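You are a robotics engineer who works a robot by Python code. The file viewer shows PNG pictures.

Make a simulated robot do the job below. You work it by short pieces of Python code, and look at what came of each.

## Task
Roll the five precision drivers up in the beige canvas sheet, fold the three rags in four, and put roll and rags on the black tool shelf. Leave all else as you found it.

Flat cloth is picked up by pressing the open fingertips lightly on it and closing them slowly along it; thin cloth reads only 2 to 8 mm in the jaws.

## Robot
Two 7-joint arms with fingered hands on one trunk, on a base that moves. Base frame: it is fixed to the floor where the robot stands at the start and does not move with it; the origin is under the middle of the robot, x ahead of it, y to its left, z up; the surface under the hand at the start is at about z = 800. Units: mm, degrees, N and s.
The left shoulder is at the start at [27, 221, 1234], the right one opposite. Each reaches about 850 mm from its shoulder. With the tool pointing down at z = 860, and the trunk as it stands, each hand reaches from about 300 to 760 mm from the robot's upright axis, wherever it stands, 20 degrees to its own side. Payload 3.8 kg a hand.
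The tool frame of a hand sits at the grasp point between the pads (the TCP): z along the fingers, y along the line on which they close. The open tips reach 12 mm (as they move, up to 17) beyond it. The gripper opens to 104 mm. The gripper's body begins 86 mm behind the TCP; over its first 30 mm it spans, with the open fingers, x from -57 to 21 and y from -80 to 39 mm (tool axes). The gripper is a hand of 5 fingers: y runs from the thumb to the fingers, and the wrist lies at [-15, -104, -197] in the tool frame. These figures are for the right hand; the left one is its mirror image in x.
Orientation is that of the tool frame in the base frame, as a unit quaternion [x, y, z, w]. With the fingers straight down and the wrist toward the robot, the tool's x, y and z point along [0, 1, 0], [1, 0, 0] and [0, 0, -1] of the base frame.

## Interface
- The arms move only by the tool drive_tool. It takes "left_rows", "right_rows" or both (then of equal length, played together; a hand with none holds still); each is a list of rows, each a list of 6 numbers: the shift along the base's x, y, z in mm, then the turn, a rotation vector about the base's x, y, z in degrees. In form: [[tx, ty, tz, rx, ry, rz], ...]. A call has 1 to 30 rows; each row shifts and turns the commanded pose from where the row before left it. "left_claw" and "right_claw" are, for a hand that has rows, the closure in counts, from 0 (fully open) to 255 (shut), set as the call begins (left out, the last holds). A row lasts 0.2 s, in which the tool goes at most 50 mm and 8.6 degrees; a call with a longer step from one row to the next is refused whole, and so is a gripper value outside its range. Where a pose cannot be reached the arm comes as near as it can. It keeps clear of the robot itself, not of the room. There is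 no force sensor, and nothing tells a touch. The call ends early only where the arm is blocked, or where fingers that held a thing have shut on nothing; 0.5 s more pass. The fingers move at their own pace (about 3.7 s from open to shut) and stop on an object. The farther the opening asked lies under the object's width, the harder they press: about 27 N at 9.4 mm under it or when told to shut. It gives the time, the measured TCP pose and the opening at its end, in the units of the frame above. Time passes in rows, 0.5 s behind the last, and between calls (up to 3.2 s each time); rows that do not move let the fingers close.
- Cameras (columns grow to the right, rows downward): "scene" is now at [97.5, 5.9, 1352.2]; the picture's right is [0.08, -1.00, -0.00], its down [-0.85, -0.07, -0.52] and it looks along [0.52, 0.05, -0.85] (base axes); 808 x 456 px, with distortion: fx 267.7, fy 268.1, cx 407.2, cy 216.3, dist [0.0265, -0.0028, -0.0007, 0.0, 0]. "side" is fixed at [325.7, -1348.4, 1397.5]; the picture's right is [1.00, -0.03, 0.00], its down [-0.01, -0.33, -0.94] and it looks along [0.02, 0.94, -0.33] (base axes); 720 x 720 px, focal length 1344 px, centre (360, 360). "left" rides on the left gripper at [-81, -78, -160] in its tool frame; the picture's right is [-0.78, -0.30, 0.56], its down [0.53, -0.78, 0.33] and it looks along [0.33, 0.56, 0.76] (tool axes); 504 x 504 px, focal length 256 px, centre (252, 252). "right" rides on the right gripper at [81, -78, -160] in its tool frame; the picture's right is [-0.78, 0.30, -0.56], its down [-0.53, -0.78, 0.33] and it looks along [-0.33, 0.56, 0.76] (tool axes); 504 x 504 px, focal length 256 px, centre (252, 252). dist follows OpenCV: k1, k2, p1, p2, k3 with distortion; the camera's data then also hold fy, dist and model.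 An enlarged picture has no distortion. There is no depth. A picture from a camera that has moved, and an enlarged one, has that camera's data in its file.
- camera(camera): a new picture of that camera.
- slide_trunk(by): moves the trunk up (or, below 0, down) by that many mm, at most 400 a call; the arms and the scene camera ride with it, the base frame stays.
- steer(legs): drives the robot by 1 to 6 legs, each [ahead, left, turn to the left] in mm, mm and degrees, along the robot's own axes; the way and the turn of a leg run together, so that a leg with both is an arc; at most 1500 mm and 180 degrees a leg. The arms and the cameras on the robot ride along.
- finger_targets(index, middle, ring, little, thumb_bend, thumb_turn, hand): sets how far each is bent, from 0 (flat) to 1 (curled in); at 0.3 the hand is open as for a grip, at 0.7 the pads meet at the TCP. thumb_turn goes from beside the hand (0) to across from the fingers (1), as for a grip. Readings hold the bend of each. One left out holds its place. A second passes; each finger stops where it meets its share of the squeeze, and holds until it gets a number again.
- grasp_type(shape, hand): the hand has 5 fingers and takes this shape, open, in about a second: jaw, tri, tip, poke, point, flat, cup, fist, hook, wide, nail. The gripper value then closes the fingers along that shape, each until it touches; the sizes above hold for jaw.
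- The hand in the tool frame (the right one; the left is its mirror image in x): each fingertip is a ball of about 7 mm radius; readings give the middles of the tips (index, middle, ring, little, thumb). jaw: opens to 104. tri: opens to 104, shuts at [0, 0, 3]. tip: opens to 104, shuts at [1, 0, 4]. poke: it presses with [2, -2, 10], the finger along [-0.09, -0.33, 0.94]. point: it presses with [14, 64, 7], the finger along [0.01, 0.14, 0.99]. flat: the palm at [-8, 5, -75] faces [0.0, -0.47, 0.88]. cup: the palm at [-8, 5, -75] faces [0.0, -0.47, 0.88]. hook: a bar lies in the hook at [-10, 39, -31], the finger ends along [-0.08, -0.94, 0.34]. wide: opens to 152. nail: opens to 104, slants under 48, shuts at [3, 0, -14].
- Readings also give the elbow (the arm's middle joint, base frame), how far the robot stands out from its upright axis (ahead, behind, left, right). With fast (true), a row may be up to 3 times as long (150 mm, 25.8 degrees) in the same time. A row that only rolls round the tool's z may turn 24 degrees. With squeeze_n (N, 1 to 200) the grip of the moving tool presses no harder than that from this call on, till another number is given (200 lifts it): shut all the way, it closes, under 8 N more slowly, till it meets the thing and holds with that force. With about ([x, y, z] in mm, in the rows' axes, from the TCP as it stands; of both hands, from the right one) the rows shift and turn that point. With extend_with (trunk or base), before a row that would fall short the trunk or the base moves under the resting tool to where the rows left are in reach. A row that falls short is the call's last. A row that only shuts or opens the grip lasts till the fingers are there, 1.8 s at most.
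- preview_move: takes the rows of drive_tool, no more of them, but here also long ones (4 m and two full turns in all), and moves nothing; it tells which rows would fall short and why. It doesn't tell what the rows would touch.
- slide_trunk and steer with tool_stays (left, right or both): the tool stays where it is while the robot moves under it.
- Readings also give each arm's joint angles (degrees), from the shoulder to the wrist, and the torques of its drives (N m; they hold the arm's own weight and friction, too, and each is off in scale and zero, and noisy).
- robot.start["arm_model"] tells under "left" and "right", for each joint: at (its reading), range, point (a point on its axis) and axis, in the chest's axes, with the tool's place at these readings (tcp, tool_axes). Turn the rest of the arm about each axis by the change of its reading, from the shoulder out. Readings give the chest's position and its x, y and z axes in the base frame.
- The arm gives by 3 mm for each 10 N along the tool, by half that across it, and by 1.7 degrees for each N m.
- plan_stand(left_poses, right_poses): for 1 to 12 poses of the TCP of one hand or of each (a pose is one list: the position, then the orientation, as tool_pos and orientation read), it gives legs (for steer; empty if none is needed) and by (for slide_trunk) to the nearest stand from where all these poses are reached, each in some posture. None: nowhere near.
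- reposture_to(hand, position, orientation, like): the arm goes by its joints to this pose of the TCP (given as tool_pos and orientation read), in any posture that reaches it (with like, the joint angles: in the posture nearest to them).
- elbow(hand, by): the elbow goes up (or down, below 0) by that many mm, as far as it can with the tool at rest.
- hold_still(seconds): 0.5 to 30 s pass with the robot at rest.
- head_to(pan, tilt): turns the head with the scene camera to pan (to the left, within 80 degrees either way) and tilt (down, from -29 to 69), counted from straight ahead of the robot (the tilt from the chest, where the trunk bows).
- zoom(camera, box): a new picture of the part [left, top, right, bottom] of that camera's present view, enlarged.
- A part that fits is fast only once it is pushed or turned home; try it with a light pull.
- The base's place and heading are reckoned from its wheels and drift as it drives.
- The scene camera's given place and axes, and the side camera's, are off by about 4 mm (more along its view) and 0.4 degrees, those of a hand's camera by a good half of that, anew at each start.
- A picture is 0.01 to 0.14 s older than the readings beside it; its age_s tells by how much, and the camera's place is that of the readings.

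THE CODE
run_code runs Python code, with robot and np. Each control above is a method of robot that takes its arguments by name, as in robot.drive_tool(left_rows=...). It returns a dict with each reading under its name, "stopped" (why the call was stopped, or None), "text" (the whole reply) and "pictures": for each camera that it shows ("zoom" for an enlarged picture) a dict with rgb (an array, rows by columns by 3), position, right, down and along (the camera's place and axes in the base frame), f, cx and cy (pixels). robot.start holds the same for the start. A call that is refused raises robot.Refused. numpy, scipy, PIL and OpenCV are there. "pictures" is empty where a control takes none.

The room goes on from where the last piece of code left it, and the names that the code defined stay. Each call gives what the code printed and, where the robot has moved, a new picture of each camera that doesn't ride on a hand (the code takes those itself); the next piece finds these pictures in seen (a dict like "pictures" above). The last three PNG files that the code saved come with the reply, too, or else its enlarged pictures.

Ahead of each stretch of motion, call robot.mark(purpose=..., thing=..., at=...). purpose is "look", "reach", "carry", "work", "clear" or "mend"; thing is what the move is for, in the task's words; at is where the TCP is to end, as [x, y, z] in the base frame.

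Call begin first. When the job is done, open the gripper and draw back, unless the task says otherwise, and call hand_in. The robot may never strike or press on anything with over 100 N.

Request:
begin()

```text
The code runs in /workdir/runs/start0.
time: 0.0
left_tool_pos: [370.6, 218.6, 944.2]
left_orientation: [0.708, 0.707, 0.003, 0.003]
left_grip_width: 103.6
left_shape: jaw
left_bend: [0.3, 0.3, 0.3, 0.3, 0.3, 0.97]
left_fingertips: [[-6.3, 57.4, 2.5], [10.9, 58.7, 4.2], [28.2, 60.0, 0.7], [43.6, 57.2, -18.1], [0.0, -58.9, 1.7]]
left_joint angles: [-7.6, 16.8, -0.3, 143.0, 10.9, -93.1, 13.5]
left_joint torques: [4.76, 2.88, 1.62, 6.07, -0.11, 0.71, -0.01]
left_elbow: [3.1, 306.0, 954.0]
right_tool_pos: [472.0, -166.1, 999.9]
right_orientation: [0.706, 0.708, 0.005, 0.0]
right_grip_width: 103.6
right_shape: jaw
right_bend: [0.3, 0.3, 0.3, 0.3, 0.3, 0.97]
right_fingertips: [[6.0, 57.6, 2.5], [-11.4, 58.6, 3.9], [-27.7, 59.0, -0.3], [-43.1, 57.1, -19.0], [-0.2, -58.9, 1.3]]
right_joint angles: [21.9, 12.1, -12.3, 124.4, 7.8, -102.9, 17.5]
right_joint torques: [11.07, -0.02, 3.31, 5.73, -0.03, 0.88, 0.04]
right_elbow: [145.9, -275.9, 971.0]
trunk travel left (down, up): [-307.0, 149.0]
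robot x, y, heading: [0.3, 1.3, 0.0]
stands out: [550.0, 320.0, 370.0, 340.0]
chest position: [-12.4, -0.1, 1236.2]
chest axes: [[0.9982, 0.0, -0.0602], [0.0, 1.0, 0.0], [0.0602, 0.0, 0.9982]]
head pan, tilt: [4.6, 54.9]
at 0 s; pictures: scene, side
```

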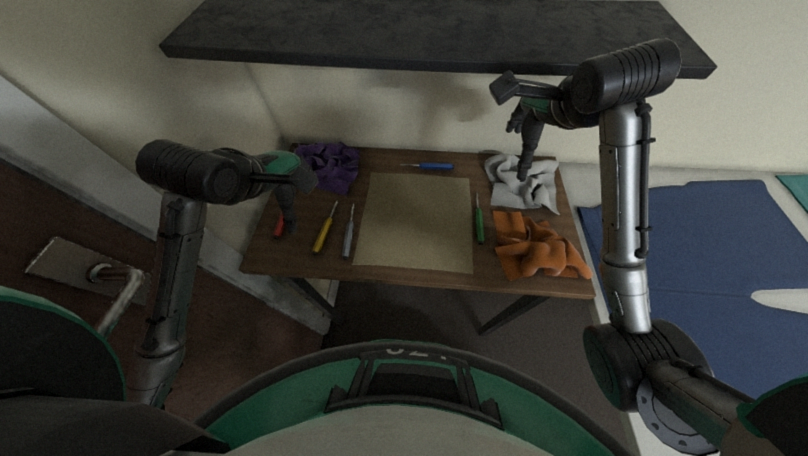

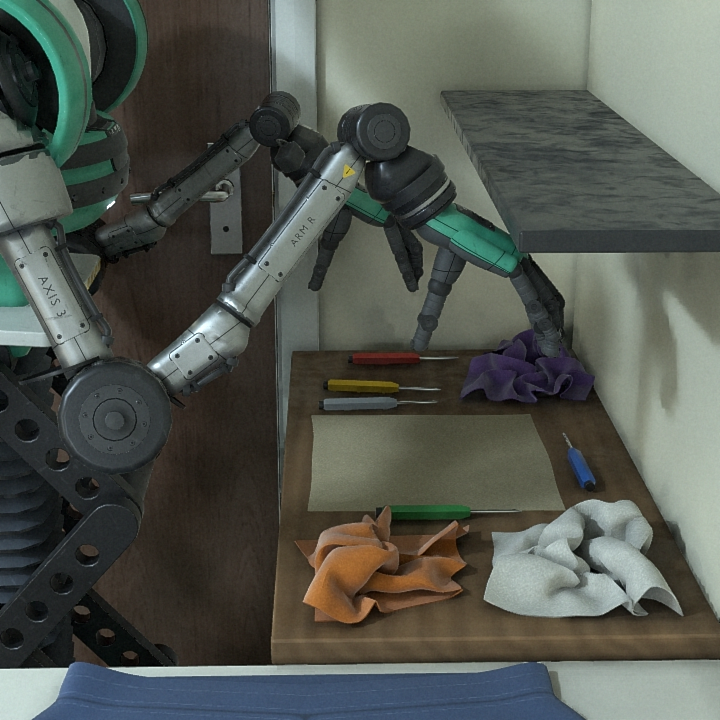

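```python
import numpy as np, cv2
from PIL import Image
print(robot.start.keys())
for k,v in robot.start['pictures'].items():
    print(k,{a:(b if a!='rgb' else b.shape) for a,b in v.items()})
print(robot.start['arm_model'])
z1=robot.zoom(camera='scene',box=[230,120,430,310])
z2=robot.zoom(camera='scene',box=[420,120,620,310])
z3=robot.zoom(camera='side',box=[260,300,720,680])
for z in (z1,z2,z3):
    print({a:(b if a!='rgb' else b.shape) for a,b in z['pictures']['zoom'].items()})
print(z1['text'])
```

```text
dict_keys(['stopped', 'text', 'time', 'left_tool_pos', 'left_orientation', 'left_grip_width', 'left_shape', 'left_bend', 'left_fingertips', 'left_joint angles', 'left_joint torques', 'left_elbow', 'right_tool_pos', 'right_orientation', 'right_grip_width', 'right_shape', 'right_bend', 'right_fingertips', 'right_joint angles', 'right_joint torques', 'right_elbow', 'trunk travel left (down, up)', 'robot x, y, heading', 'stands out', 'chest position', 'chest axes', 'head pan, tilt', 'pictures', 'arm_model'])
scene {'position': array([  97.5,    5.9, 1352.2]), 'right': array([ 0.0802, -0.9968, -0.0048]), 'down': array([-0.8488, -0.0658, -0.5246]), 'along': array([ 0.5226,  0.0462, -0.8513]), 'f': 267.7, 'cx': 407.2, 'cy': 216.3, 'fy': 268.1, 'dist': array([ 0.0265, -0.0028, -0.0007,  0.    ,  0.    ]), 'model': 'radial', 'age_s': 0.096, 'rgb': (456, 808, 3)}
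right {'position': array([ 394.3,  -87.4, 1161.1]), 'right': array([ 0.2948, -0.7785,  0.5542]), 'down': array([-0.7722, -0.5357, -0.3418]), 'along': array([ 0.5629, -0.3271, -0.759 ]), 'f': 255.8, 'cx': 252.0, 'cy': 252.0, 'age_s': 0.124, 'rgb': (504, 504, 3)}
left {'position': array([ 291.4,  138.6, 1102.8]), 'right': array([-0.291 , -0.7759, -0.5597]), 'down': array([-0.7733,  0.5352, -0.3399]), 'along': array([ 0.5633,  0.3338, -0.7558]), 'f': 255.8, 'cx': 252.0, 'cy': 252.0, 'age_s': 0.095, 'rgb': (504, 504, 3)}
side {'position': array([  325.7, -1348.4,  1397.5]), 'right': array([ 0.9997, -0.0263,  0.    ]), 'down': array([-0.0088, -0.3337, -0.9426]), 'along': array([ 0.0248,  0.9423, -0.3338]), 'f': 1343.5, 'cx': 360.0, 'cy': 360.0, 'age_s': 0.117, 'rgb': (720, 720, 3)}
{'left': {'at': [-7.59, 16.83, -0.31, 143.02, 10.87, -93.11, 13.51], 'range': [[-66.0, 170.0], [-23.0, 147.0], [-147.0, 147.0], [2.0, 144.0], [-164.0, 164.0], [-115.0, 115.0], [-172.0, 172.0]], 'point': [[39.8, 152.1, 0.3], [39.8, 221.1, 0.3], [28.8, 246.4, -82.9], [32.3, 305.5, -280.8], [126.6, 285.9, -229.7], [282.0, 233.6, -78.5], [318.1, 233.6, -120.1]], 'axis': [[0.0, -1.0, 0.0], [0.9913, 0.0, -0.132], [0.1263, -0.2896, 0.9488], [-0.0436, -0.9571, -0.2863], [-0.697, 0.2344, -0.6776], [-0.1777, -0.972, -0.1535], [-0.6558, 0.0007, 0.7549]], 'slides': [False, False, False, False, False, False, False], 'tcp': [399.9, 218.5, -268.1], 'tool_axes': [[0.0015, 1.0, 0.0003], [0.9976, -0.0015, 0.0694], [0.0694, 0.0002, -0.9976]]}, 'right': {'at': [21.89, 12.12, -12.31, 124.38, 7.75, -102.89, 17.53], 'range': [[-66.0, 170.0], [-23.0, 147.0], [-147.0, 147.0], [2.0, 144.0], [-164.0, 164.0], [-115.0, 115.0], [-172.0, 172.0]], 'point': [[39.8, -152.1, 0.2], [39.8, -221.1, 0.2], [71.8, -239.5, -79.2], [173.6,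 -276.3, -255.1], [256.3, -247.4, -190.2], [380.3, -182.6, -16.5], [416.3, -182.2, -58.1]], 'axis': [[0.0, -1.0, 0.0], [-0.9279, 0.0, -0.3729], [0.3646, -0.21, -0.9072], [0.1213, -0.9552, 0.2698], [0.5561, 0.2906, 0.7787], [0.2311, -0.954, 0.191], [0.6542, 0.0071, -0.7563]], 'slides': [False, False, False, False, False, False, False], 'tcp': [497.7, -166.0, -206.2], 'tool_axes': [[-0.0034, 1.0, 0.0064], [0.9977, 0.003, 0.0673], [0.0673, 0.0066, -0.9977]]}}
{'position': array([  97.5,    5.9, 1352.2]), 'right': array([ 0.0802, -0.9968, -0.0048]), 'down': array([-0.8488, -0.0658, -0.5246]), 'along': array([ 0.5226,  0.0462, -0.8513]), 'f': 644.7, 'cx': 587.5, 'cy': 230.4, 'age_s': 0.096, 'rgb': (455, 808, 3)}
{'position': array([  97.5,    5.9, 1352.2]), 'right': array([ 0.0802, -0.9968, -0.0048]), 'down': array([-0.8488, -0.0658, -0.5246]), 'along': array([ 0.5226,  0.0462, -0.8513]), 'f': 644.7, 'cx': 136.1, 'cy': 230.4, 'age_s': 0.096, 'rgb': (455, 808, 3)}
{'position': array([  325.7, -1348.4,  1397.5]), 'right': array([ 0.9997, -0.0263,  0.    ]), 'down': array([-0.0088, -0.3337, -0.9426]), 'along': array([ 0.0248,  0.9423, -0.3338]), 'f': 2102.9, 'cx': 156.5, 'cy': 156.5, 'age_s': 0.117, 'rgb': (720, 720, 3)}
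2.41 times; it has an f, cx and cy of its own
at 0 s; pictures: 002_zoom.png, 003_zoom.png, 004_zoom.png
```

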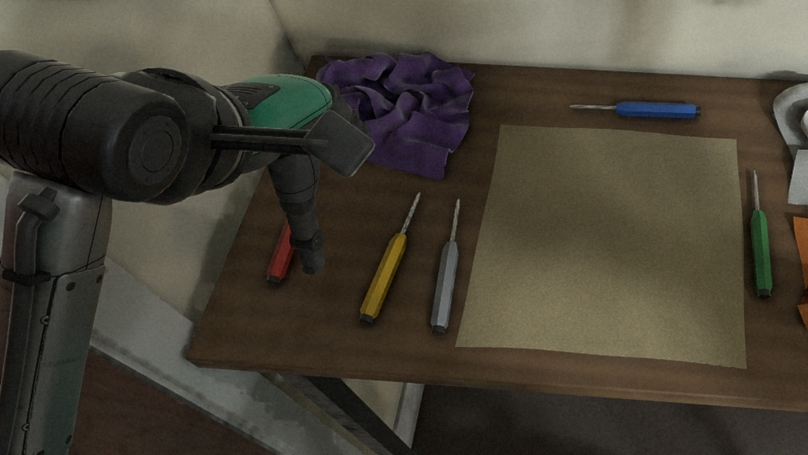

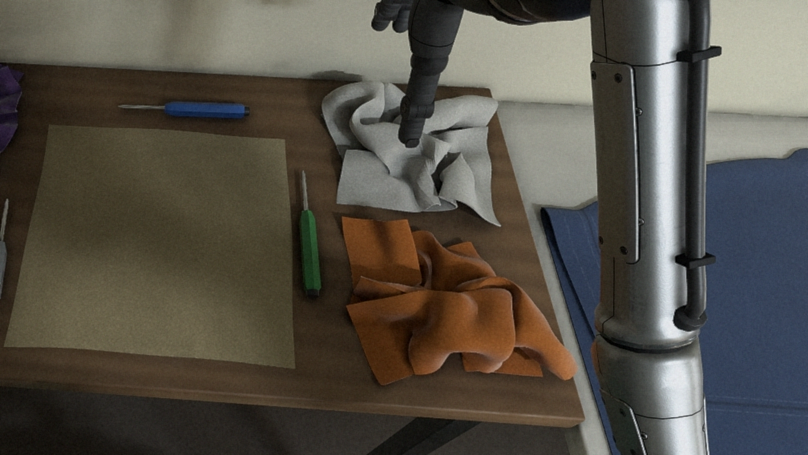

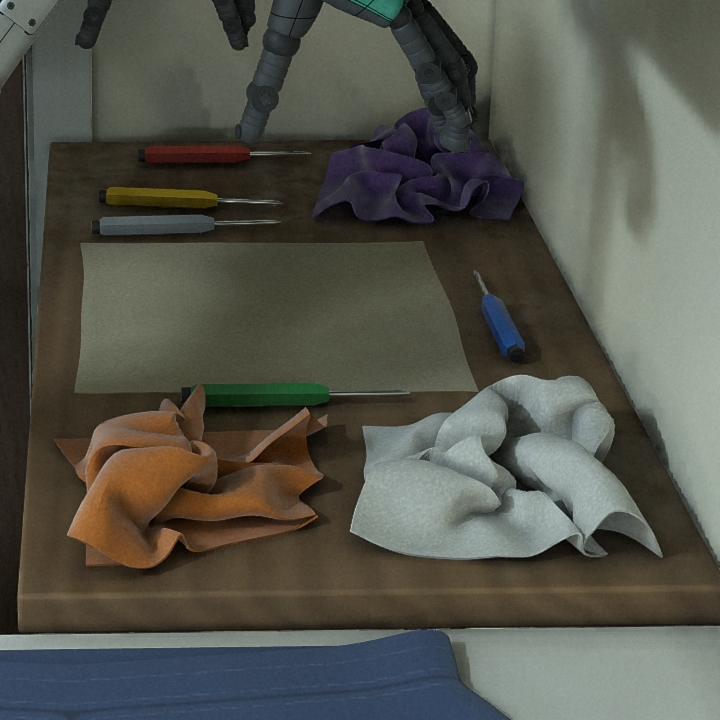

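```python
import numpy as np, cv2
from PIL import Image, ImageDraw
from scipy.spatial.transform import Rotation as Rot
np.set_printoptions(precision=1,suppress=True,linewidth=160)
def ray(p,u,v):
    if 'dist' in p and p.get('dist') is not None:
        K=np.array([[p['f'],0,p['cx']],[0,p.get('fy',p['f']),p['cy']],[0,0,1]])
        x,y=cv2.undistortPoints(np.array([[[u,v]]],float),K,np.array(p['dist'],float))[0,0]
    else:
        x=(u-p['cx'])/p['f']; y=(v-p['cy'])/p['f']
    d=x*np.array(p['right'])+y*np.array(p['down'])+np.array(p['along'])
    return np.array(p['position'],float),d/np.linalg.norm(d)
def onz(p,u,v,z=800):
    o,d=ray(p,u,v); return o+d*(z-o[2])/d[2]
def tri(*obs):
    A=np.zeros((3,3));b=np.zeros(3);R=[]
    for p,u,v in obs:
        o,d=ray(p,u,v);M=np.eye(3)-np.outer(d,d);A+=M;b+=M@o;R.append((o,M))
    X=np.linalg.solve(A,b)
    return X,[round(float(np.linalg.norm(M@(X-o))),1) for o,M in R]
def proj(p,X):
    X=np.atleast_2d(np.array(X,float))-np.array(p['position'])
    c=np.stack([X@np.array(p['right']),X@np.array(p['down']),X@np.array(p['along'])],1)
    x=c[:,0]/c[:,2];y=c[:,1]/c[:,2]
    if p.get('dist') is not None:
        k1,k2,p1,p2,k3=p['dist'];r2=x*x+y*y;g=1+k1*r2+k2*r2**2+k3*r2**3
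        x,y=x*g+2*p1*x*y+p2*(r2+2*x*x),y*g+p1*(r2+2*y*y)+2*p2*x*y
    return np.stack([x*p['f']+p['cx'],y*p.get('fy',p['f'])+p['cy']],1)
Z1,Z2,Z3=[z['pictures']['zoom'] for z in (z1,z2,z3)]
S0=robot.start['pictures']
print('canvas near left',tri((Z1,456,346),(Z3,81,243)))
print('canvas far left',tri((Z1,500,125),(Z3,423,241)))
print('canvas far right',tri((Z1,736,140),(Z3,477,391)))
print('canvas near right',tri((Z1,746,367),(Z3,75,392)))
print('table near left',tri((Z1,186,358),(Z3,50,142)))
print('table near right',tri((Z2,584,419),(Z3,20,594)))
print('grey tip',tri((Z1,458,199),(Z3,281,222)),'butt',tri((Z1,439,331),(Z3,93,227)))
print('yellow tip',tri((Z1,419,193),(Z3,281,202)),'butt',tri((Z1,367,320),(Z3,99,197)))
print('red butt',tri((Z1,273,282),(Z3,139,155)))
print('green tip',tri((Z1,754,170),(Z3,410,393)),'butt',tri((Z1,765,294),(Z3,183,396)))
print('blue tip',tri((Z1,570,106),(Z3,476,271)),'butt',tri((Z1,700,112),(Z3,517,355)))
print('shelf near left top',tri((S0['scene'],159,46),(S0['side'],441,91)))
print('shelf near right top',tri((S0['scene'],717,66),(S0['side'],523,230)))
print('shelf near right bot',tri((S0['scene'],708,78),(S0['side'],523,252)))
Image.fromarray(S0['left']['rgb']).save('l.png');Image.fromarray(S0['right']['rgb']).save('r.png')
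```

```text
canvas near left (array([306.3, 145.6, 798.2]), [1.1, 1.1])
canvas far left (array([569.5, 145.4, 797.5]), [0.2, 0.2])
canvas far right (array([ 566.5, -118. ,  798.4]), [0.3, 0.3])
canvas near right (array([ 305.3, -116.1,  799.8]), [0.1, 0.1])
table near left (array([277.1, 388.7, 795.8]), [1.5, 1.5])
table near right (array([ 278.5, -359.7,  798.5]), [0.2, 0.2])
grey tip (array([462.2, 172. , 803.8]), [0.4, 0.4]) butt (array([316.1, 161.9, 805.1]), [0.4, 0.4])
yellow tip (array([465.7, 213.4, 804.8]), [0.2, 0.2]) butt (array([321.3, 230.3, 804.3]), [0.2, 0.2])
red butt (array([354.3, 330.9, 803.6]), [0.9, 0.9])
green tip (array([ 520.6, -133.7,  805.4]), [0.6, 0.6]) butt (array([ 375.1, -135.9,  806.1]), [0.7, 0.7])
blue tip (array([597.1,  68.7, 804.4]), [0.1, 0.1]) butt (array([599.4, -77.9, 804.7]), [0.2, 0.2])
shelf near left top (array([ 475.7,  388.8, 1148.1]), [0.8, 0.8])
shelf near right top (array([ 475.4, -358.4, 1150.2]), [0.1, 0.1])
shelf near right bot (array([ 475.6, -362.3, 1134.2]), [0.1, 0.1])
at 0 s; pictures: l.png, r.png
```

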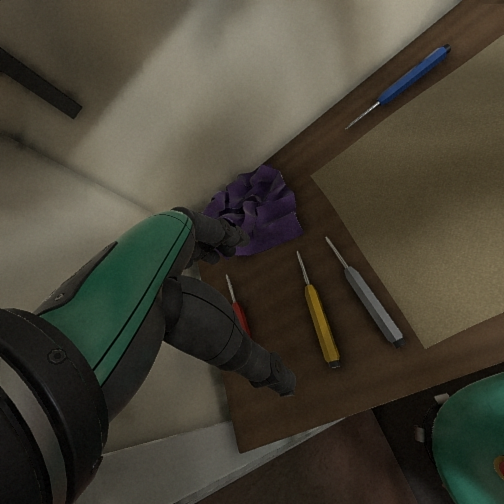

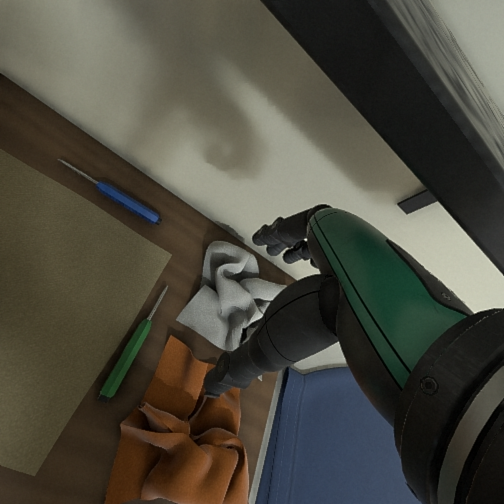

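```python
def zoom(cam,box):
    return robot.zoom(camera=cam,box=[float(b) for b in box])['pictures']['zoom']
def boost(rgb,g=0.7,gain=1.0):
    return (np.clip((rgb/255.0*gain),0,1)**g*255).astype(np.uint8)
Zw=zoom('scene',[455,143,590,219])
Zo=zoom('scene',[475,206,610,285])
Zp=zoom('scene',[260,130,395,206])
for n,z in (('w',Zw),('o',Zo),('p',Zp)):
    Image.fromarray(boost(z['rgb'],0.7,1.3)).resize((1616,910),Image.LANCZOS).save(n+'.png')
```

```text
at 0 s; pictures: w.png, o.png, p.png
```

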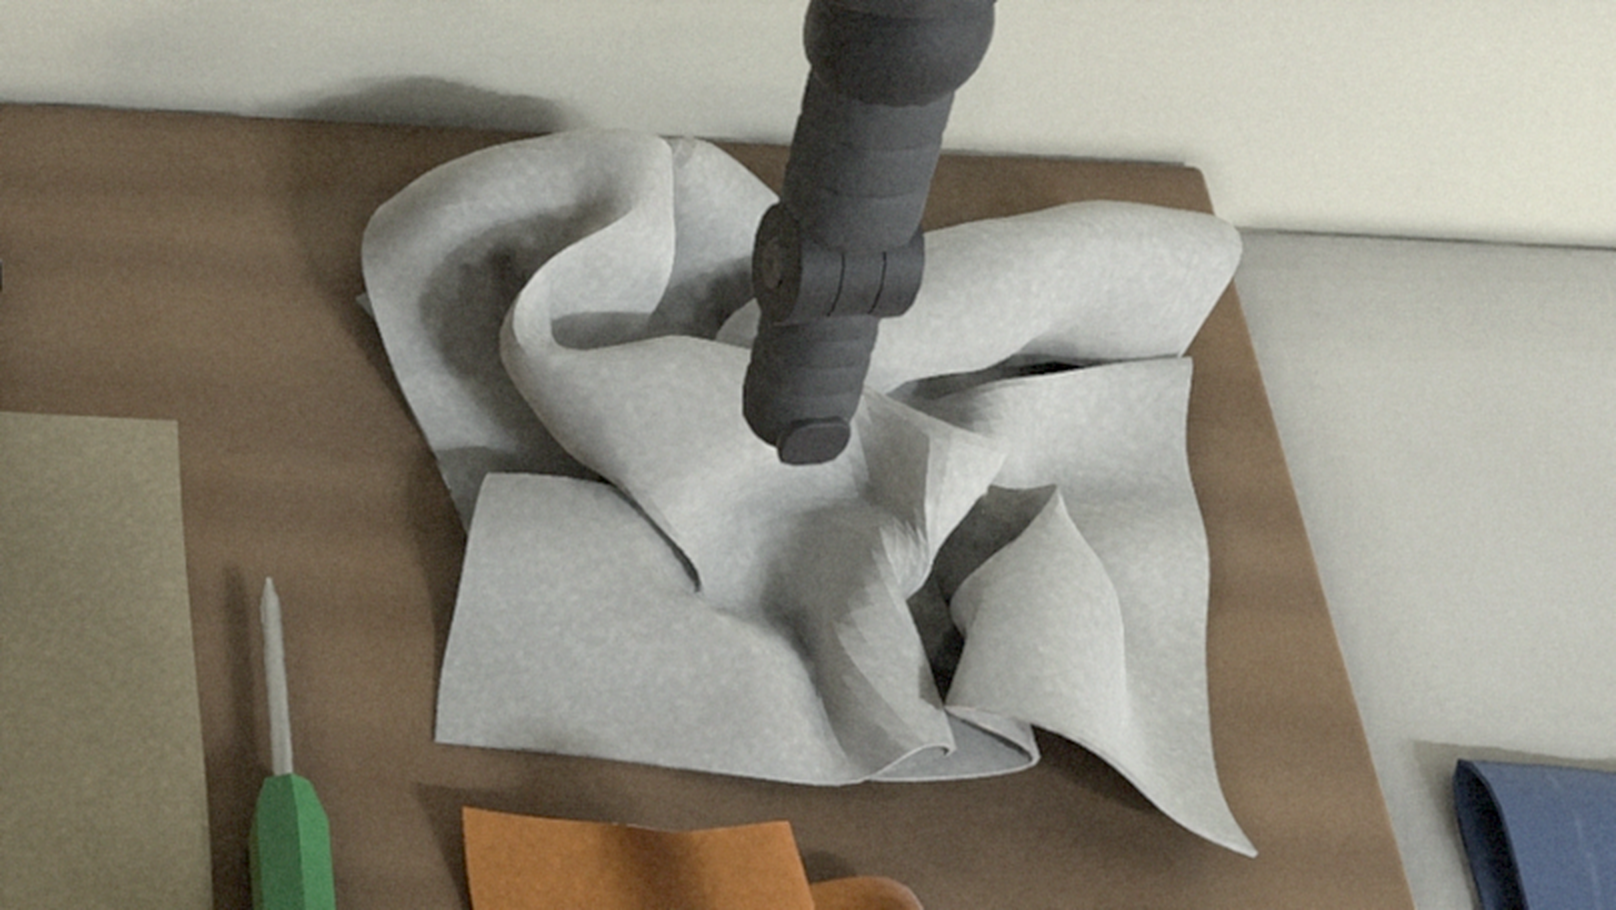

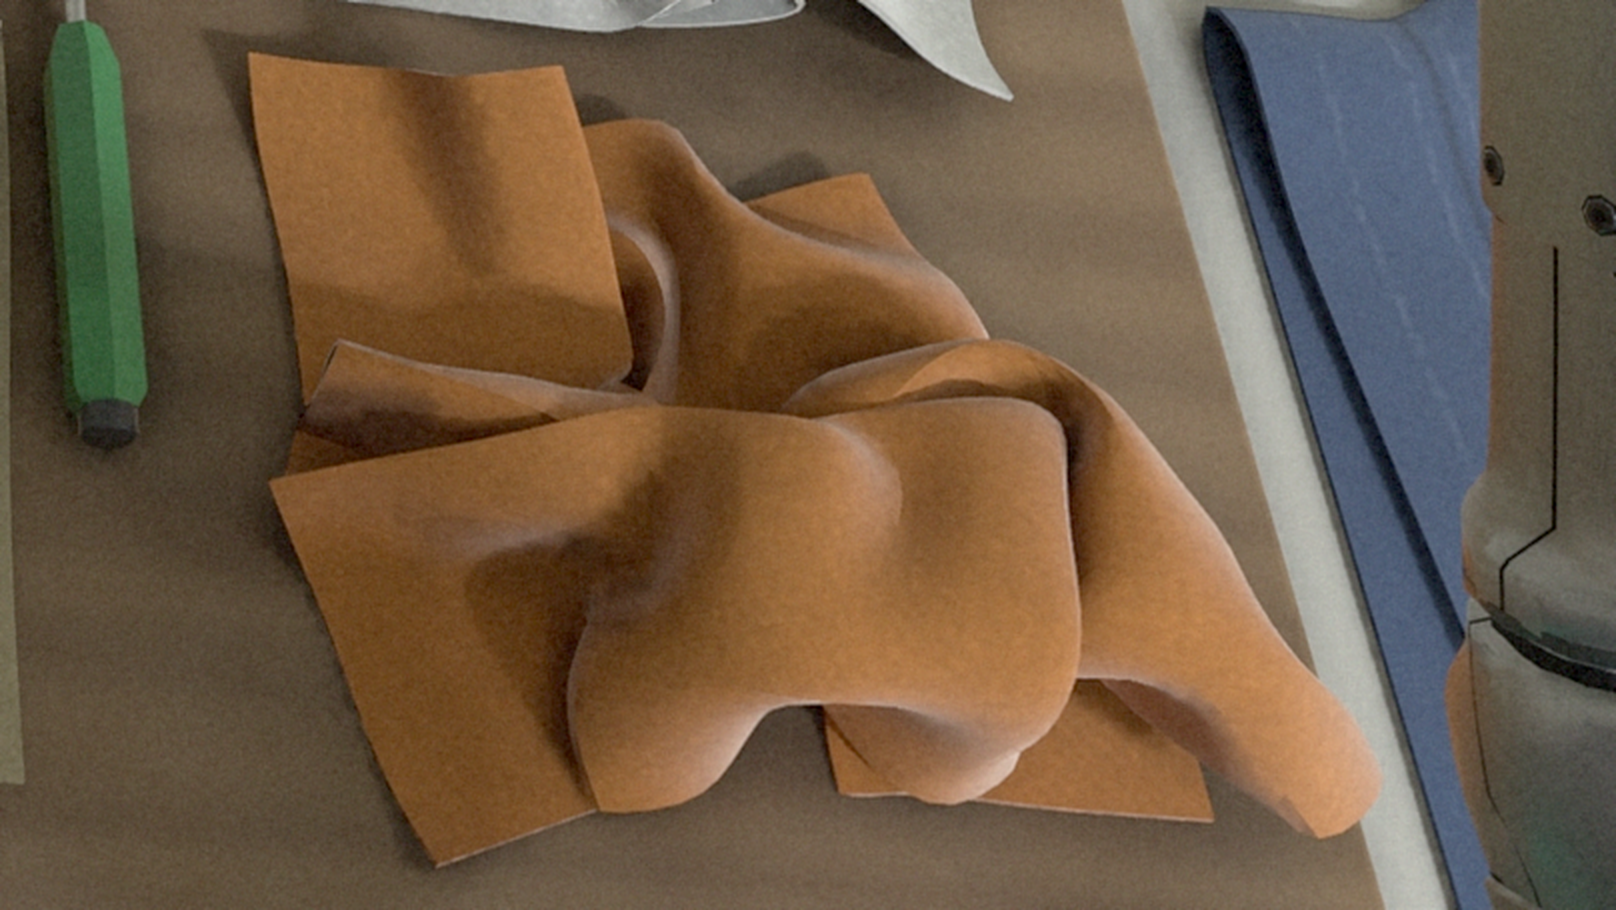

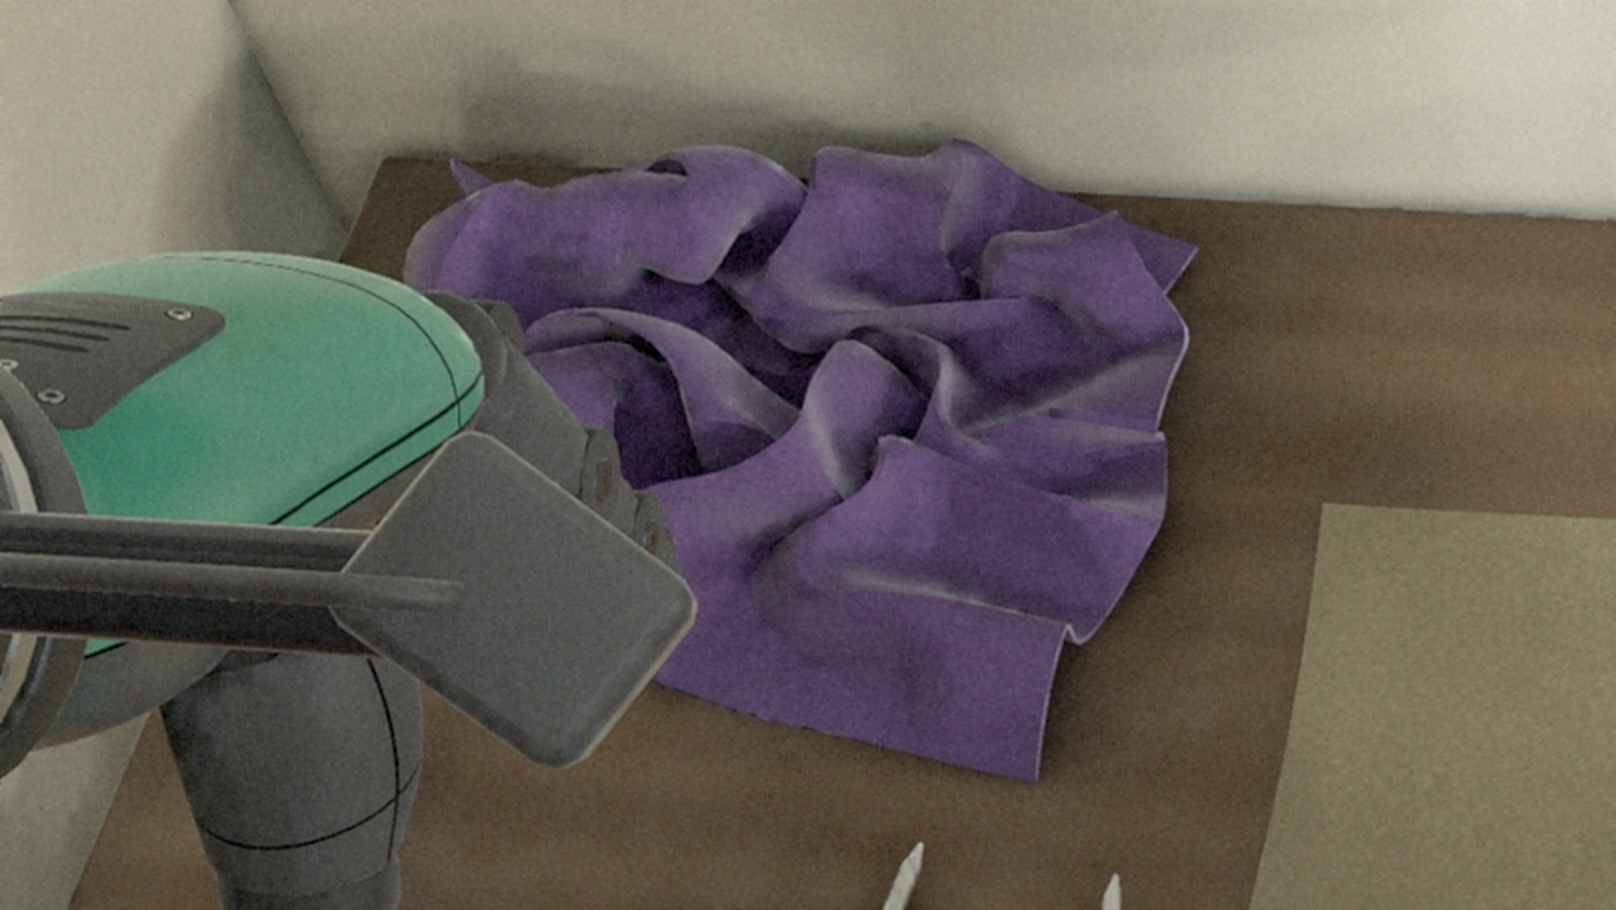

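```python
Sw=zoom('side',[475,450,695,670])
So=zoom('side',[280,470,480,670])
Sp=zoom('side',[450,290,610,450])
for n,z in (('w',Sw),('o',So),('p',Sp)):
    Image.fromarray(boost(z['rgb'],0.8,1.1)).save(n+'2.png')
```

```text
at 0 s; pictures: w2.png, o2.png, p2.png
```

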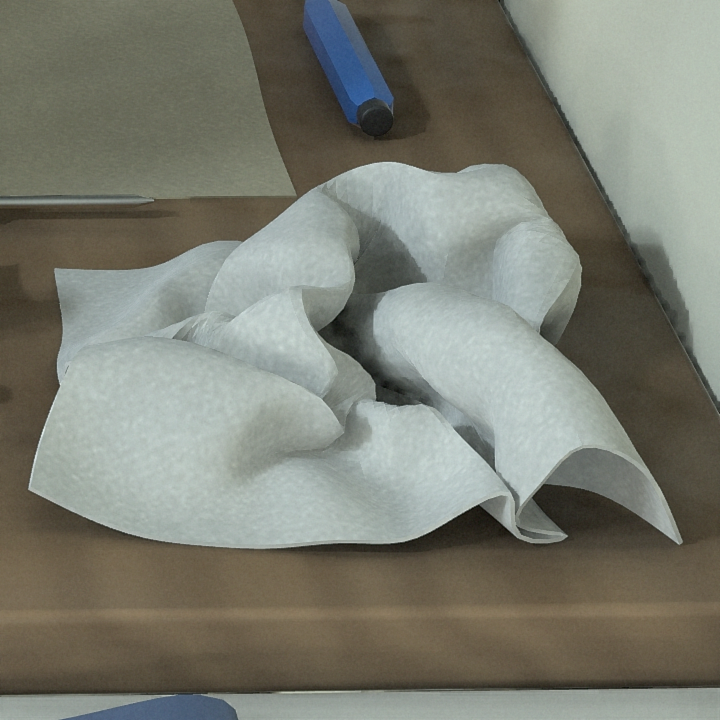

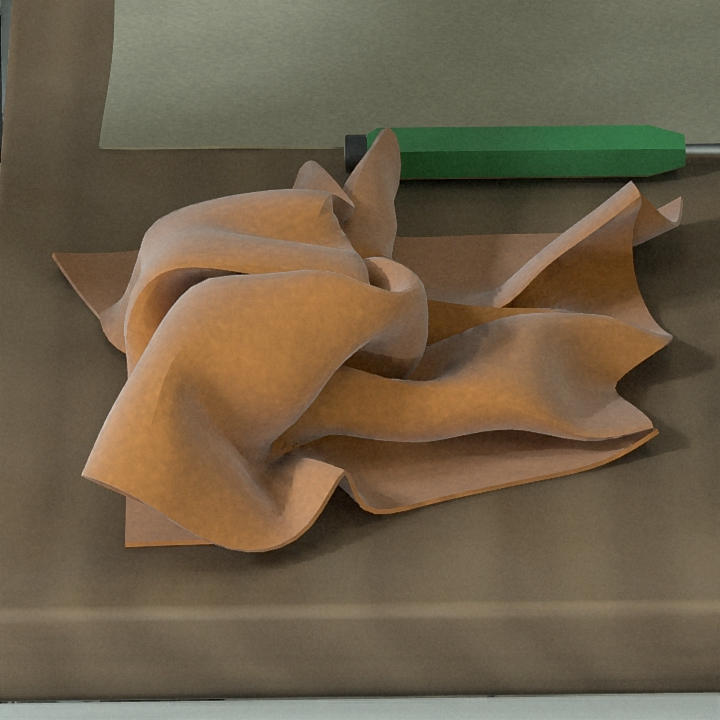

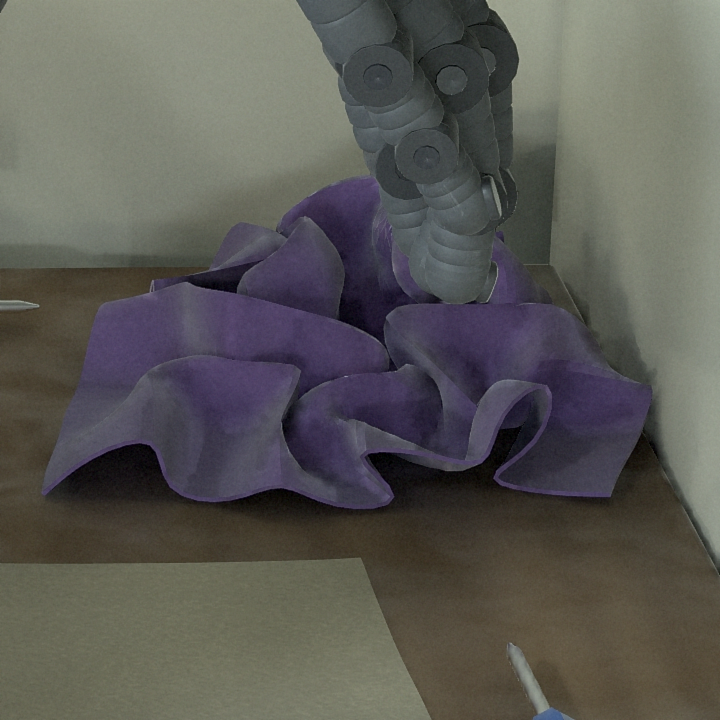

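```python
TZ=798.5
print('table far left',tri((Zp,385/2,157/2),(Sp,553,265)))
print('table far right',onz(Zw,1197/2,165/2,TZ))
print('shelf far left',onz(S0['side'],586,90,1149))
# wall corner line
o,d=ray(S0['side'],589,40); print('corner via side x=660', o+d*(660-o[0])/d[0], 'x=665',o+d*(665-o[0])/d[0])
for uv in ((230,0),(345,225)):
    o,d=ray(Zp,uv[0]/2,uv[1]/2); print('corner via scene',o+d*(660-o[0])/d[0])
AM=robot.start['arm_model']
class Arm:
    def __init__(s,m):
        s.at=np.array(m['at']);s.rng=np.array(m['range']);s.pt=np.array(m['point']);s.ax=np.array(m['axis']);s.ax/=np.linalg.norm(s.ax,axis=1)[:,None]
        s.tcp=np.array(m['tcp']);s.R=Rot.from_matrix(np.array(m['tool_axes']).T).as_matrix()
    def fk(s,q,full=False):
        R=np.eye(3);t=np.zeros(3);P=[]
        for i in range(7):
            P.append(R@s.pt[i]+t)
            Ri=Rot.from_rotvec(s.ax[i]*np.radians(q[i]-s.at[i])).as_matrix()
            t=t+R@(s.pt[i]-Ri@s.pt[i]);R=R@Ri
        if full: return R@s.tcp+t,R@s.R,np.array(P)
        return R@s.tcp+t,R@s.R
ARM={h:Arm(AM[h]) for h in ('left','right')}
from scipy.optimize import least_squares
st=robot.start
def chest(r): return np.array(r['chest position']),np.array(r['chest axes']).T
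def ik(h,pos,R,q0,ch,w=0.05):
    c,C=ch;a=ARM[h];p=C.T@(np.array(pos)-c);Rc=C.T@R
    def f(q):
        t,Rq=a.fk(q);return np.r_[t-p,np.degrees(Rot.from_matrix(Rc.T@Rq).as_rotvec())*3,w*(q-q0)]
    s=least_squares(f,np.clip(q0,a.rng[:,0]+1.01,a.rng[:,1]-1.01),bounds=(a.rng[:,0]+1,a.rng[:,1]-1))
    e=f(s.x);P=a.fk(s.x,True)[2]@C.T+c
    return s.x,np.linalg.norm(e[:3]),np.linalg.norm(e[3:6])/3,P
R0=np.array([[0,1,0],[1,0,0],[0,0,-1.]]).T
def ori(yaw=0,pitch=0,roll=0):
    # pitch>0: fingers point away from the wrist side (forward); yaw about base z (left +); roll about the hand's heading
    return Rot.from_euler('z',yaw,degrees=True).as_matrix()@Rot.from_euler('x',roll,degrees=True).as_matrix()@Rot.from_euler('y',-pitch,degrees=True).as_matrix()@R0
print(ori(0,30)[:,2])
ch=chest(st)
for back in (0,100):
  for dz in (0,-100,100):
    c2=(ch[0]+[-back,0,dz],ch[1])
    print('back',back,'dz',dz)
    for nm,h,p,R in [('R near corner','right',[315,-105,805],ori(0)),('R near c yaw45','right',[315,-105,805],ori(45)),('R near mid','right',[340,0,805],ori(0)),('R green','right',[420,-135,805],ori(90)),('L grey','left',[360,165,805],ori(-90)),('L red','left',[400,330,805],ori(-90)),('R blue','right',[598,-30,805],ori(0)),('R shelf','right',[560,-100,1170],ori(0,20)),('R pitch60','right',[380,0,830],ori(0,60)),('R pitch-50','right',[380,0,830],ori(0,-50)),('R hang','right',[380,-100,1080],ori(0,0))]:
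        q,e,er,P=ik(h,p,R,np.array(st[h+'_joint angles']),c2)
        print('  ',nm,q,round(e,1),round(er,1),P[3])
```

```text
table far left (array([664.9, 392.2, 794.5]), [0.2, 0.2])
table far right [ 663.4 -357.9  798.5]
shelf far left [ 660.9  381.4 1149. ]
corner via side x=660 [ 660.   375.3 1212.3] x=665 [ 665.   401.1 1209.6]
corner via scene [660.  407.9 846.2]
corner via scene [660.  408.  775.8]
[ 0.5  0.  -0.9]
back 0 dz 0
   R near corner [-18.9  20.9 -29.5 131.1 -16.3 -71.4  37.9] 0.0 0.0 [ -54.6 -311.8  967.2]
   R near c yaw45 [-15.2  30.7 -19.8 128.5  28.4 -62.1 -12.9] 0.0 0.0 [ -28.  -361.8  982.4]
   R near mid [ -3.2  10.  -45.6 117.5 -24.3 -79.7  45.8] 0.0 0.0 [  14.3 -251.3  942.4]
   R green [ 14.9  14.7  -9.7  93.4  52.9 -93.4 -74.4] 0.1 0.0 [ 112.2 -290.4  961.7]
   L grey [  2.5  19.9  -5.1 106.2  56.6 -93.9 -74.2] 0.1 0.0 [ 52.3 317.7 958. ]
   L red [  12.2   26.4   10.3   84.5   61.4 -103.6  -94.4] 0.1 0.1 [ 95.9 355.4 982.2]
   R blue [ 33.5  -4.5 -26.2  67.2  -8.  -63.1  29.3] 0.1 0.0 [ 195.6 -185.3  996.3]
   R shelf [  48.     3.4  -20.1  113.3   -1.1 -100.4   20.2] 0.0 0.0 [ 252.  -228.6 1045.3]
   R pitch60 [ 17.9  24.1 -85.7  94.6 -82.5 -83.3 108.7] 0.1 0.1 [  99.  -313.4  964.8]
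   R pitch-50 [  31.6   -3.9  -31.7   77.3   19.3 -114.    35.1] 0.1 0.0 [ 186.4 -186.1  989.9]
   R hang [  54.3   38.8  -44.4  139.3   41.3 -114.    65.5] 0.1 0.1 [ 227.4 -387.9 1098.7]
back 0 dz -100
   R near corner [ -8.6  20.  -31.5 143.  -11.8 -93.2  34.5] 5.1 1.3 [  -6.4 -306.7  855.3]
   R near c yaw45 [-10.4  25.3 -13.7 141.6  31.  -82.6 -11.2] 0.0 0.0 [  -8.4 -339.7  867.9]
   R near mid [  5.    7.8 -47.4 129.1 -20.9 -98.1  41.1] 0.0 0.0 [  55.1 -239.2  842.4]
   R green [  20.3   14.7   -7.2  104.2   56.1 -105.7  -63.5] 0.0 0.0 [ 137.4 -291.9  871.3]
   L grey [   8.5   20.4   -1.9  117.2   61.5 -106.4  -62.2] 0.0 0.0 [ 80.9 321.7 863.6]
   L red [  16.    29.6   13.    95.5   67.9 -114.   -82.3] 0.1 0.0 [110.  371.  895.6]
   R blue [ 37.5  -4.  -25.6  79.3  -5.  -78.5  26.5] 0.1 0.0 [ 212.1 -188.1  908.4]
   R shelf [  65.2    0.5  -17.8  105.1    2.  -109.5   18.4] 0.0 0.0 [ 298.1 -214.6 1020.9]
   R pitch60 [ 15.3  28.6 -78.7 115.3 -80.2 -79.6  91.9] 0.1 0.1 [  88.5 -335.4  870.7]
   R pitch-50 [  53.4   12.9  -54.5   86.6   59.2 -114.    58.6] 0.1 0.1 [ 260.5 -262.8  960.7]
   R hang [  83.2   41.9  -50.6  132.5   66.3 -114.    73.4] 0.1 0.1 [ 259.5 -399.2 1111.1]
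back 0 dz 100
   R near corner [-20.4  16.7 -28.3 113.1 -21.  -54.2  40.8] 0.0 0.0 [ -63.5 -291.5 1063.9]
   R near c yaw45 [-11.9  32.3 -28.6 110.8  27.6 -44.7 -13.9] 0.0 0.0 [ -15.  -365.1 1081.8]
   R near mid [ -6.    8.1 -43.3 100.5 -28.7 -62.7  51.3] 0.0 0.0 [   0.7 -242.2 1042.5]
   R green [ 14.8  11.5 -10.7  75.9  50.3 -81.8 -86.9] 0.1 0.0 [ 112.2 -274.1 1058.1]
   L grey [  2.2  16.4  -7.3  89.4  53.1 -82.9 -86.8] 0.1 0.0 [  50.9  299.8 1052.3]
   L red [  14.9   22.7    7.6   65.9   56.   -92.6 -107.5] 0.1 0.1 [ 109.2  337.3 1077.2]
   R blue [ 36.6  -7.8 -26.   43.1 -12.6 -43.8  34.9] 0.2 0.0 [ 207.  -168.6 1108. ]
   R shelf [ 32.6   6.5 -22.1 115.4  -4.8 -87.2  22.7] 0.0 0.0 [ 193.1 -243.3 1092.9]
   R pitch60 [ 19.9  13.1 -92.8  66.2 -81.3 -86.9 126.9] 0.1 0.1 [ 108.3 -258.8 1054.5]
   R pitch-50 [ 27.7 -11.1 -22.7  60.    5.4 -98.3  25.4] 0.1 0.0 [ 169.2 -153.7 1086.1]
   R hang [  10.8   11.5  -27.   138.7   -4.2 -107.3   27.6] 0.0 0.0 [  90.4 -266.3 1050.9]
back 100 dz 0
   R near corner [ -2.1  13.3 -25.5 116.1  -8.3 -72.6  30. ] 0.0 0.0 [ -73.8 -275.8  945.7]
   R near c yaw45 [  2.3  20.1 -18.1 111.3  32.6 -68.4 -22.1] 0.0 0.0 [ -49.9 -313.   956.2]
   R near mid [  9.5   2.6 -37.6 101.9 -17.  -75.8  38.7] 0.0 0.0 [ -18.7 -216.3  945.6]
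   R green [ 35.4   7.6  -8.1  63.7  47.6 -91.5 -84. ] 0.1 0.1 [ 105.9 -255.8 1003.7]
   L grey [ 22.3  13.3  -6.   82.3  51.8 -95.4 -80.7] 0.1 0.0 [ 47.2 285.3 973.9]
   L red [  37.3   22.     4.9   53.7   51.1 -100.5 -102.9] 0.2 0.1 [ 102.3  332.8 1026.5]
   R blue [ 64.5 -13.6 -22.3  12.   -4.6 -37.2  29.6] 8.4 2.2 [ 186.6 -141.7 1121.7]
   R shelf [ 58.3   1.  -18.3  88.4   0.3 -86.   18.3] 0.0 0.0 [ 182.5 -217.  1089.1]
   R pitch60 [ 25.1  19.6 -79.   83.8 -77.4 -73.  112.5] 0.1 0.1 [  37.9 -291.7  971.4]
   R pitch-50 [  53.5  -15.3  -16.5   36.7    8.  -100.2   22.4] 0.2 0.1 [ 159.8 -136.2 1076.2]
   R hang [  44.    15.5  -27.7  119.1   16.8 -114.    34.8] 0.1 0.1 [ 132.6 -285.8 1034.5]
back 100 dz -100
   R near corner [  5.3  12.6 -24.9 127.6  -4.6 -90.8  27.3] 0.0 0.0 [ -36.5 -272.7  847.4]
   R near c yaw45 [  8.2  18.  -14.2 122.5  33.7 -85.7 -17.1] 0.0 0.0 [ -20.6 -304.5  857.5]
   R near mid [ 16.3   1.3 -37.8 112.8 -13.6 -92.5  35.1] 0.0 0.0 [  15.2 -209.7  854.2]
   R green [  38.7    9.2   -7.7   76.3   50.6 -102.9  -73.1] 0.1 0.0 [ 118.2 -263.8  915.2]
   L grey [  27.    14.8   -4.7   93.4   55.8 -106.7  -69.5] 0.1 0.0 [ 67.6 293.  886.4]
   L red [  38.9   24.8    5.4   67.8   56.2 -111.6  -91.1] 0.1 0.1 [104.5 346.  936.2]
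   R blue [ 61.3 -10.5 -21.   36.8  -2.1 -60.   24.4] 0.3 0.1 [ 183.6 -157.5 1005.9]
   R shelf [ 73.6  -1.1 -16.5  80.    2.7 -92.9  16.5] 0.1 0.0 [ 211.4 -207.2 1061.7]
   R pitch60 [ 21.1  23.7 -68.6 104.5 -73.  -68.2  94. ] 0.1 0.1 [  22.  -313.4  872. ]
   R pitch-50 [  58.5   -6.7  -32.9   52.2   30.7 -114.    33. ] 0.1 0.1 [ 177.8 -171.3  989.5]
   R hang [  73.1   29.4  -41.8  113.4   46.9 -114.    52.8] 0.1 0.1 [ 182.6 -347.3 1062.8]
back 100 dz 100
   R near corner [ -3.9  10.7 -25.4  99.2 -12.6 -55.5  32.8] 0.0 0.0 [ -83.1 -263.  1043.7]
   R near c yaw45 [  2.2  19.4 -22.6  94.5  34.  -52.2 -28.4] 0.1 0.0 [ -51.2 -307.3 1054.3]
   R near mid [  7.4   0.6 -36.4  85.  -21.6 -59.   43.5] 0.1 0.0 [ -28.6 -207.  1044.2]
   R green [ 40.4   3.2  -3.9  37.6  43.1 -77.7 -99.6] 0.3 0.1 [ 126.3 -235.7 1118.7]
   L grey [ 23.3   9.5  -5.3  63.4  48.  -83.9 -94. ] 0.1 0.1 [  53.1  266.3 1072.7]
   L red [  50.2   18.4   11.3   16.3   38.2  -82.5 -122.4] 2.0 0.8 [ 147.8  318.5 1166.5]
   R blue [ 55.4 -12.  -24.2  11.2 -13.4 -22.9  39.1] 43.0 7.4 [ 166.8 -148.5 1180.7]
   R shelf [ 45.6   2.8 -19.9  90.5  -2.6 -75.6  20.5] 0.0 0.0 [ 144.1 -225.3 1136.2]
   R pitch60 [ -1.1 -19.9  -6.7  52.    3.6  48.8 -23.2] 0.2 0.1 [ -64.8 -118.5 1059.2]
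   R pitch-50 [ 57.9 -17.1 -14.5  11.8   6.9 -76.2  20.5] 9.3 3.9 [ 169.2 -128.2 1196.2]
   R hang [  23.8    6.8  -22.4  118.7   -0.2 -100.7   23.3] 0.0 0.0 [  54.5 -244.8 1070.6]
at 0 s; pictures: none, as the robot has not moved
```

```python
print('handle pivot',tri((S0['scene'],97,272),(S0['side'],222,189)))
print('handle bend',tri((S0['scene'],137,274),(S0['side'],224,197)))
print('handle end',tri((S0['scene'],99,335),(S0['side'],132,198)))
Zd=zoom('scene',[255,188,390,264])
Zg=zoom('scene',[385,155,545,245])
Sd=zoom('side',[305,290,475,460])
Image.fromarray(boost(Zd['rgb'],0.7,1.3)).resize((1616,910),Image.LANCZOS).save('a.png')
Image.fromarray(boost(Zg['rgb'],0.7,1.3)).resize((1616,910),Image.LANCZOS).save('b.png')
Image.fromarray(boost(Sd['rgb'],0.8,1.2)).resize((1080,1080),Image.LANCZOS).save('c.png')
print(robot.preview_move(right_rows=[[-45,31,-150,0,0,90]],left_rows=[[0,-50,-100,0,0,90]])['text'])
print(robot.preview_move(left_rows=[[35,112,-100,0,0,90]]))
```

```text
handle pivot (array([ 189. ,  413.1, 1016.2]), [0.3, 0.3])
handle bend (array([ 192.8,  364.7, 1015.1]), [2.1, 2.1])
handle end (array([  99.1,  339.1, 1027.3]), [19.8, 19.8])
every row is in reach
left fingertips at the last pose, as now bent (base frame): [[377.0, 227.0, 842.0], [360.0, 228.0, 841.0], [343.0, 229.0, 845.0], [328.0, 225.0, 864.0], [371.0, 110.0, 842.0]]
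right fingertips at the last pose, as now bent (base frame): [[421.0, -77.0, 848.0], [438.0, -76.0, 847.0], [455.0, -76.0, 851.0], [470.0, -78.0, 869.0], [427.0, -194.0, 848.0]]
{'stopped': None, 'text': 'every row is in reach\nleft fingertips at the last pose, as now bent (base frame): [[412.0, 389.0, 842.0], [395.0, 390.0, 841.0], [378.0, 391.0, 845.0], [363.0, 387.0, 864.0], [406.0, 272.0, 842.0]]', 'every row is in reach': '', 'left fingertips at the last pose, as now bent (base frame)': [[412.0, 389.0, 842.0], [395.0, 390.0, 841.0], [378.0, 391.0, 845.0], [363.0, 387.0, 864.0], [406.0, 272.0, 842.0]], 'pictures': {}}
at 0 s; pictures: scene, side, a.png, b.png, c.png
```

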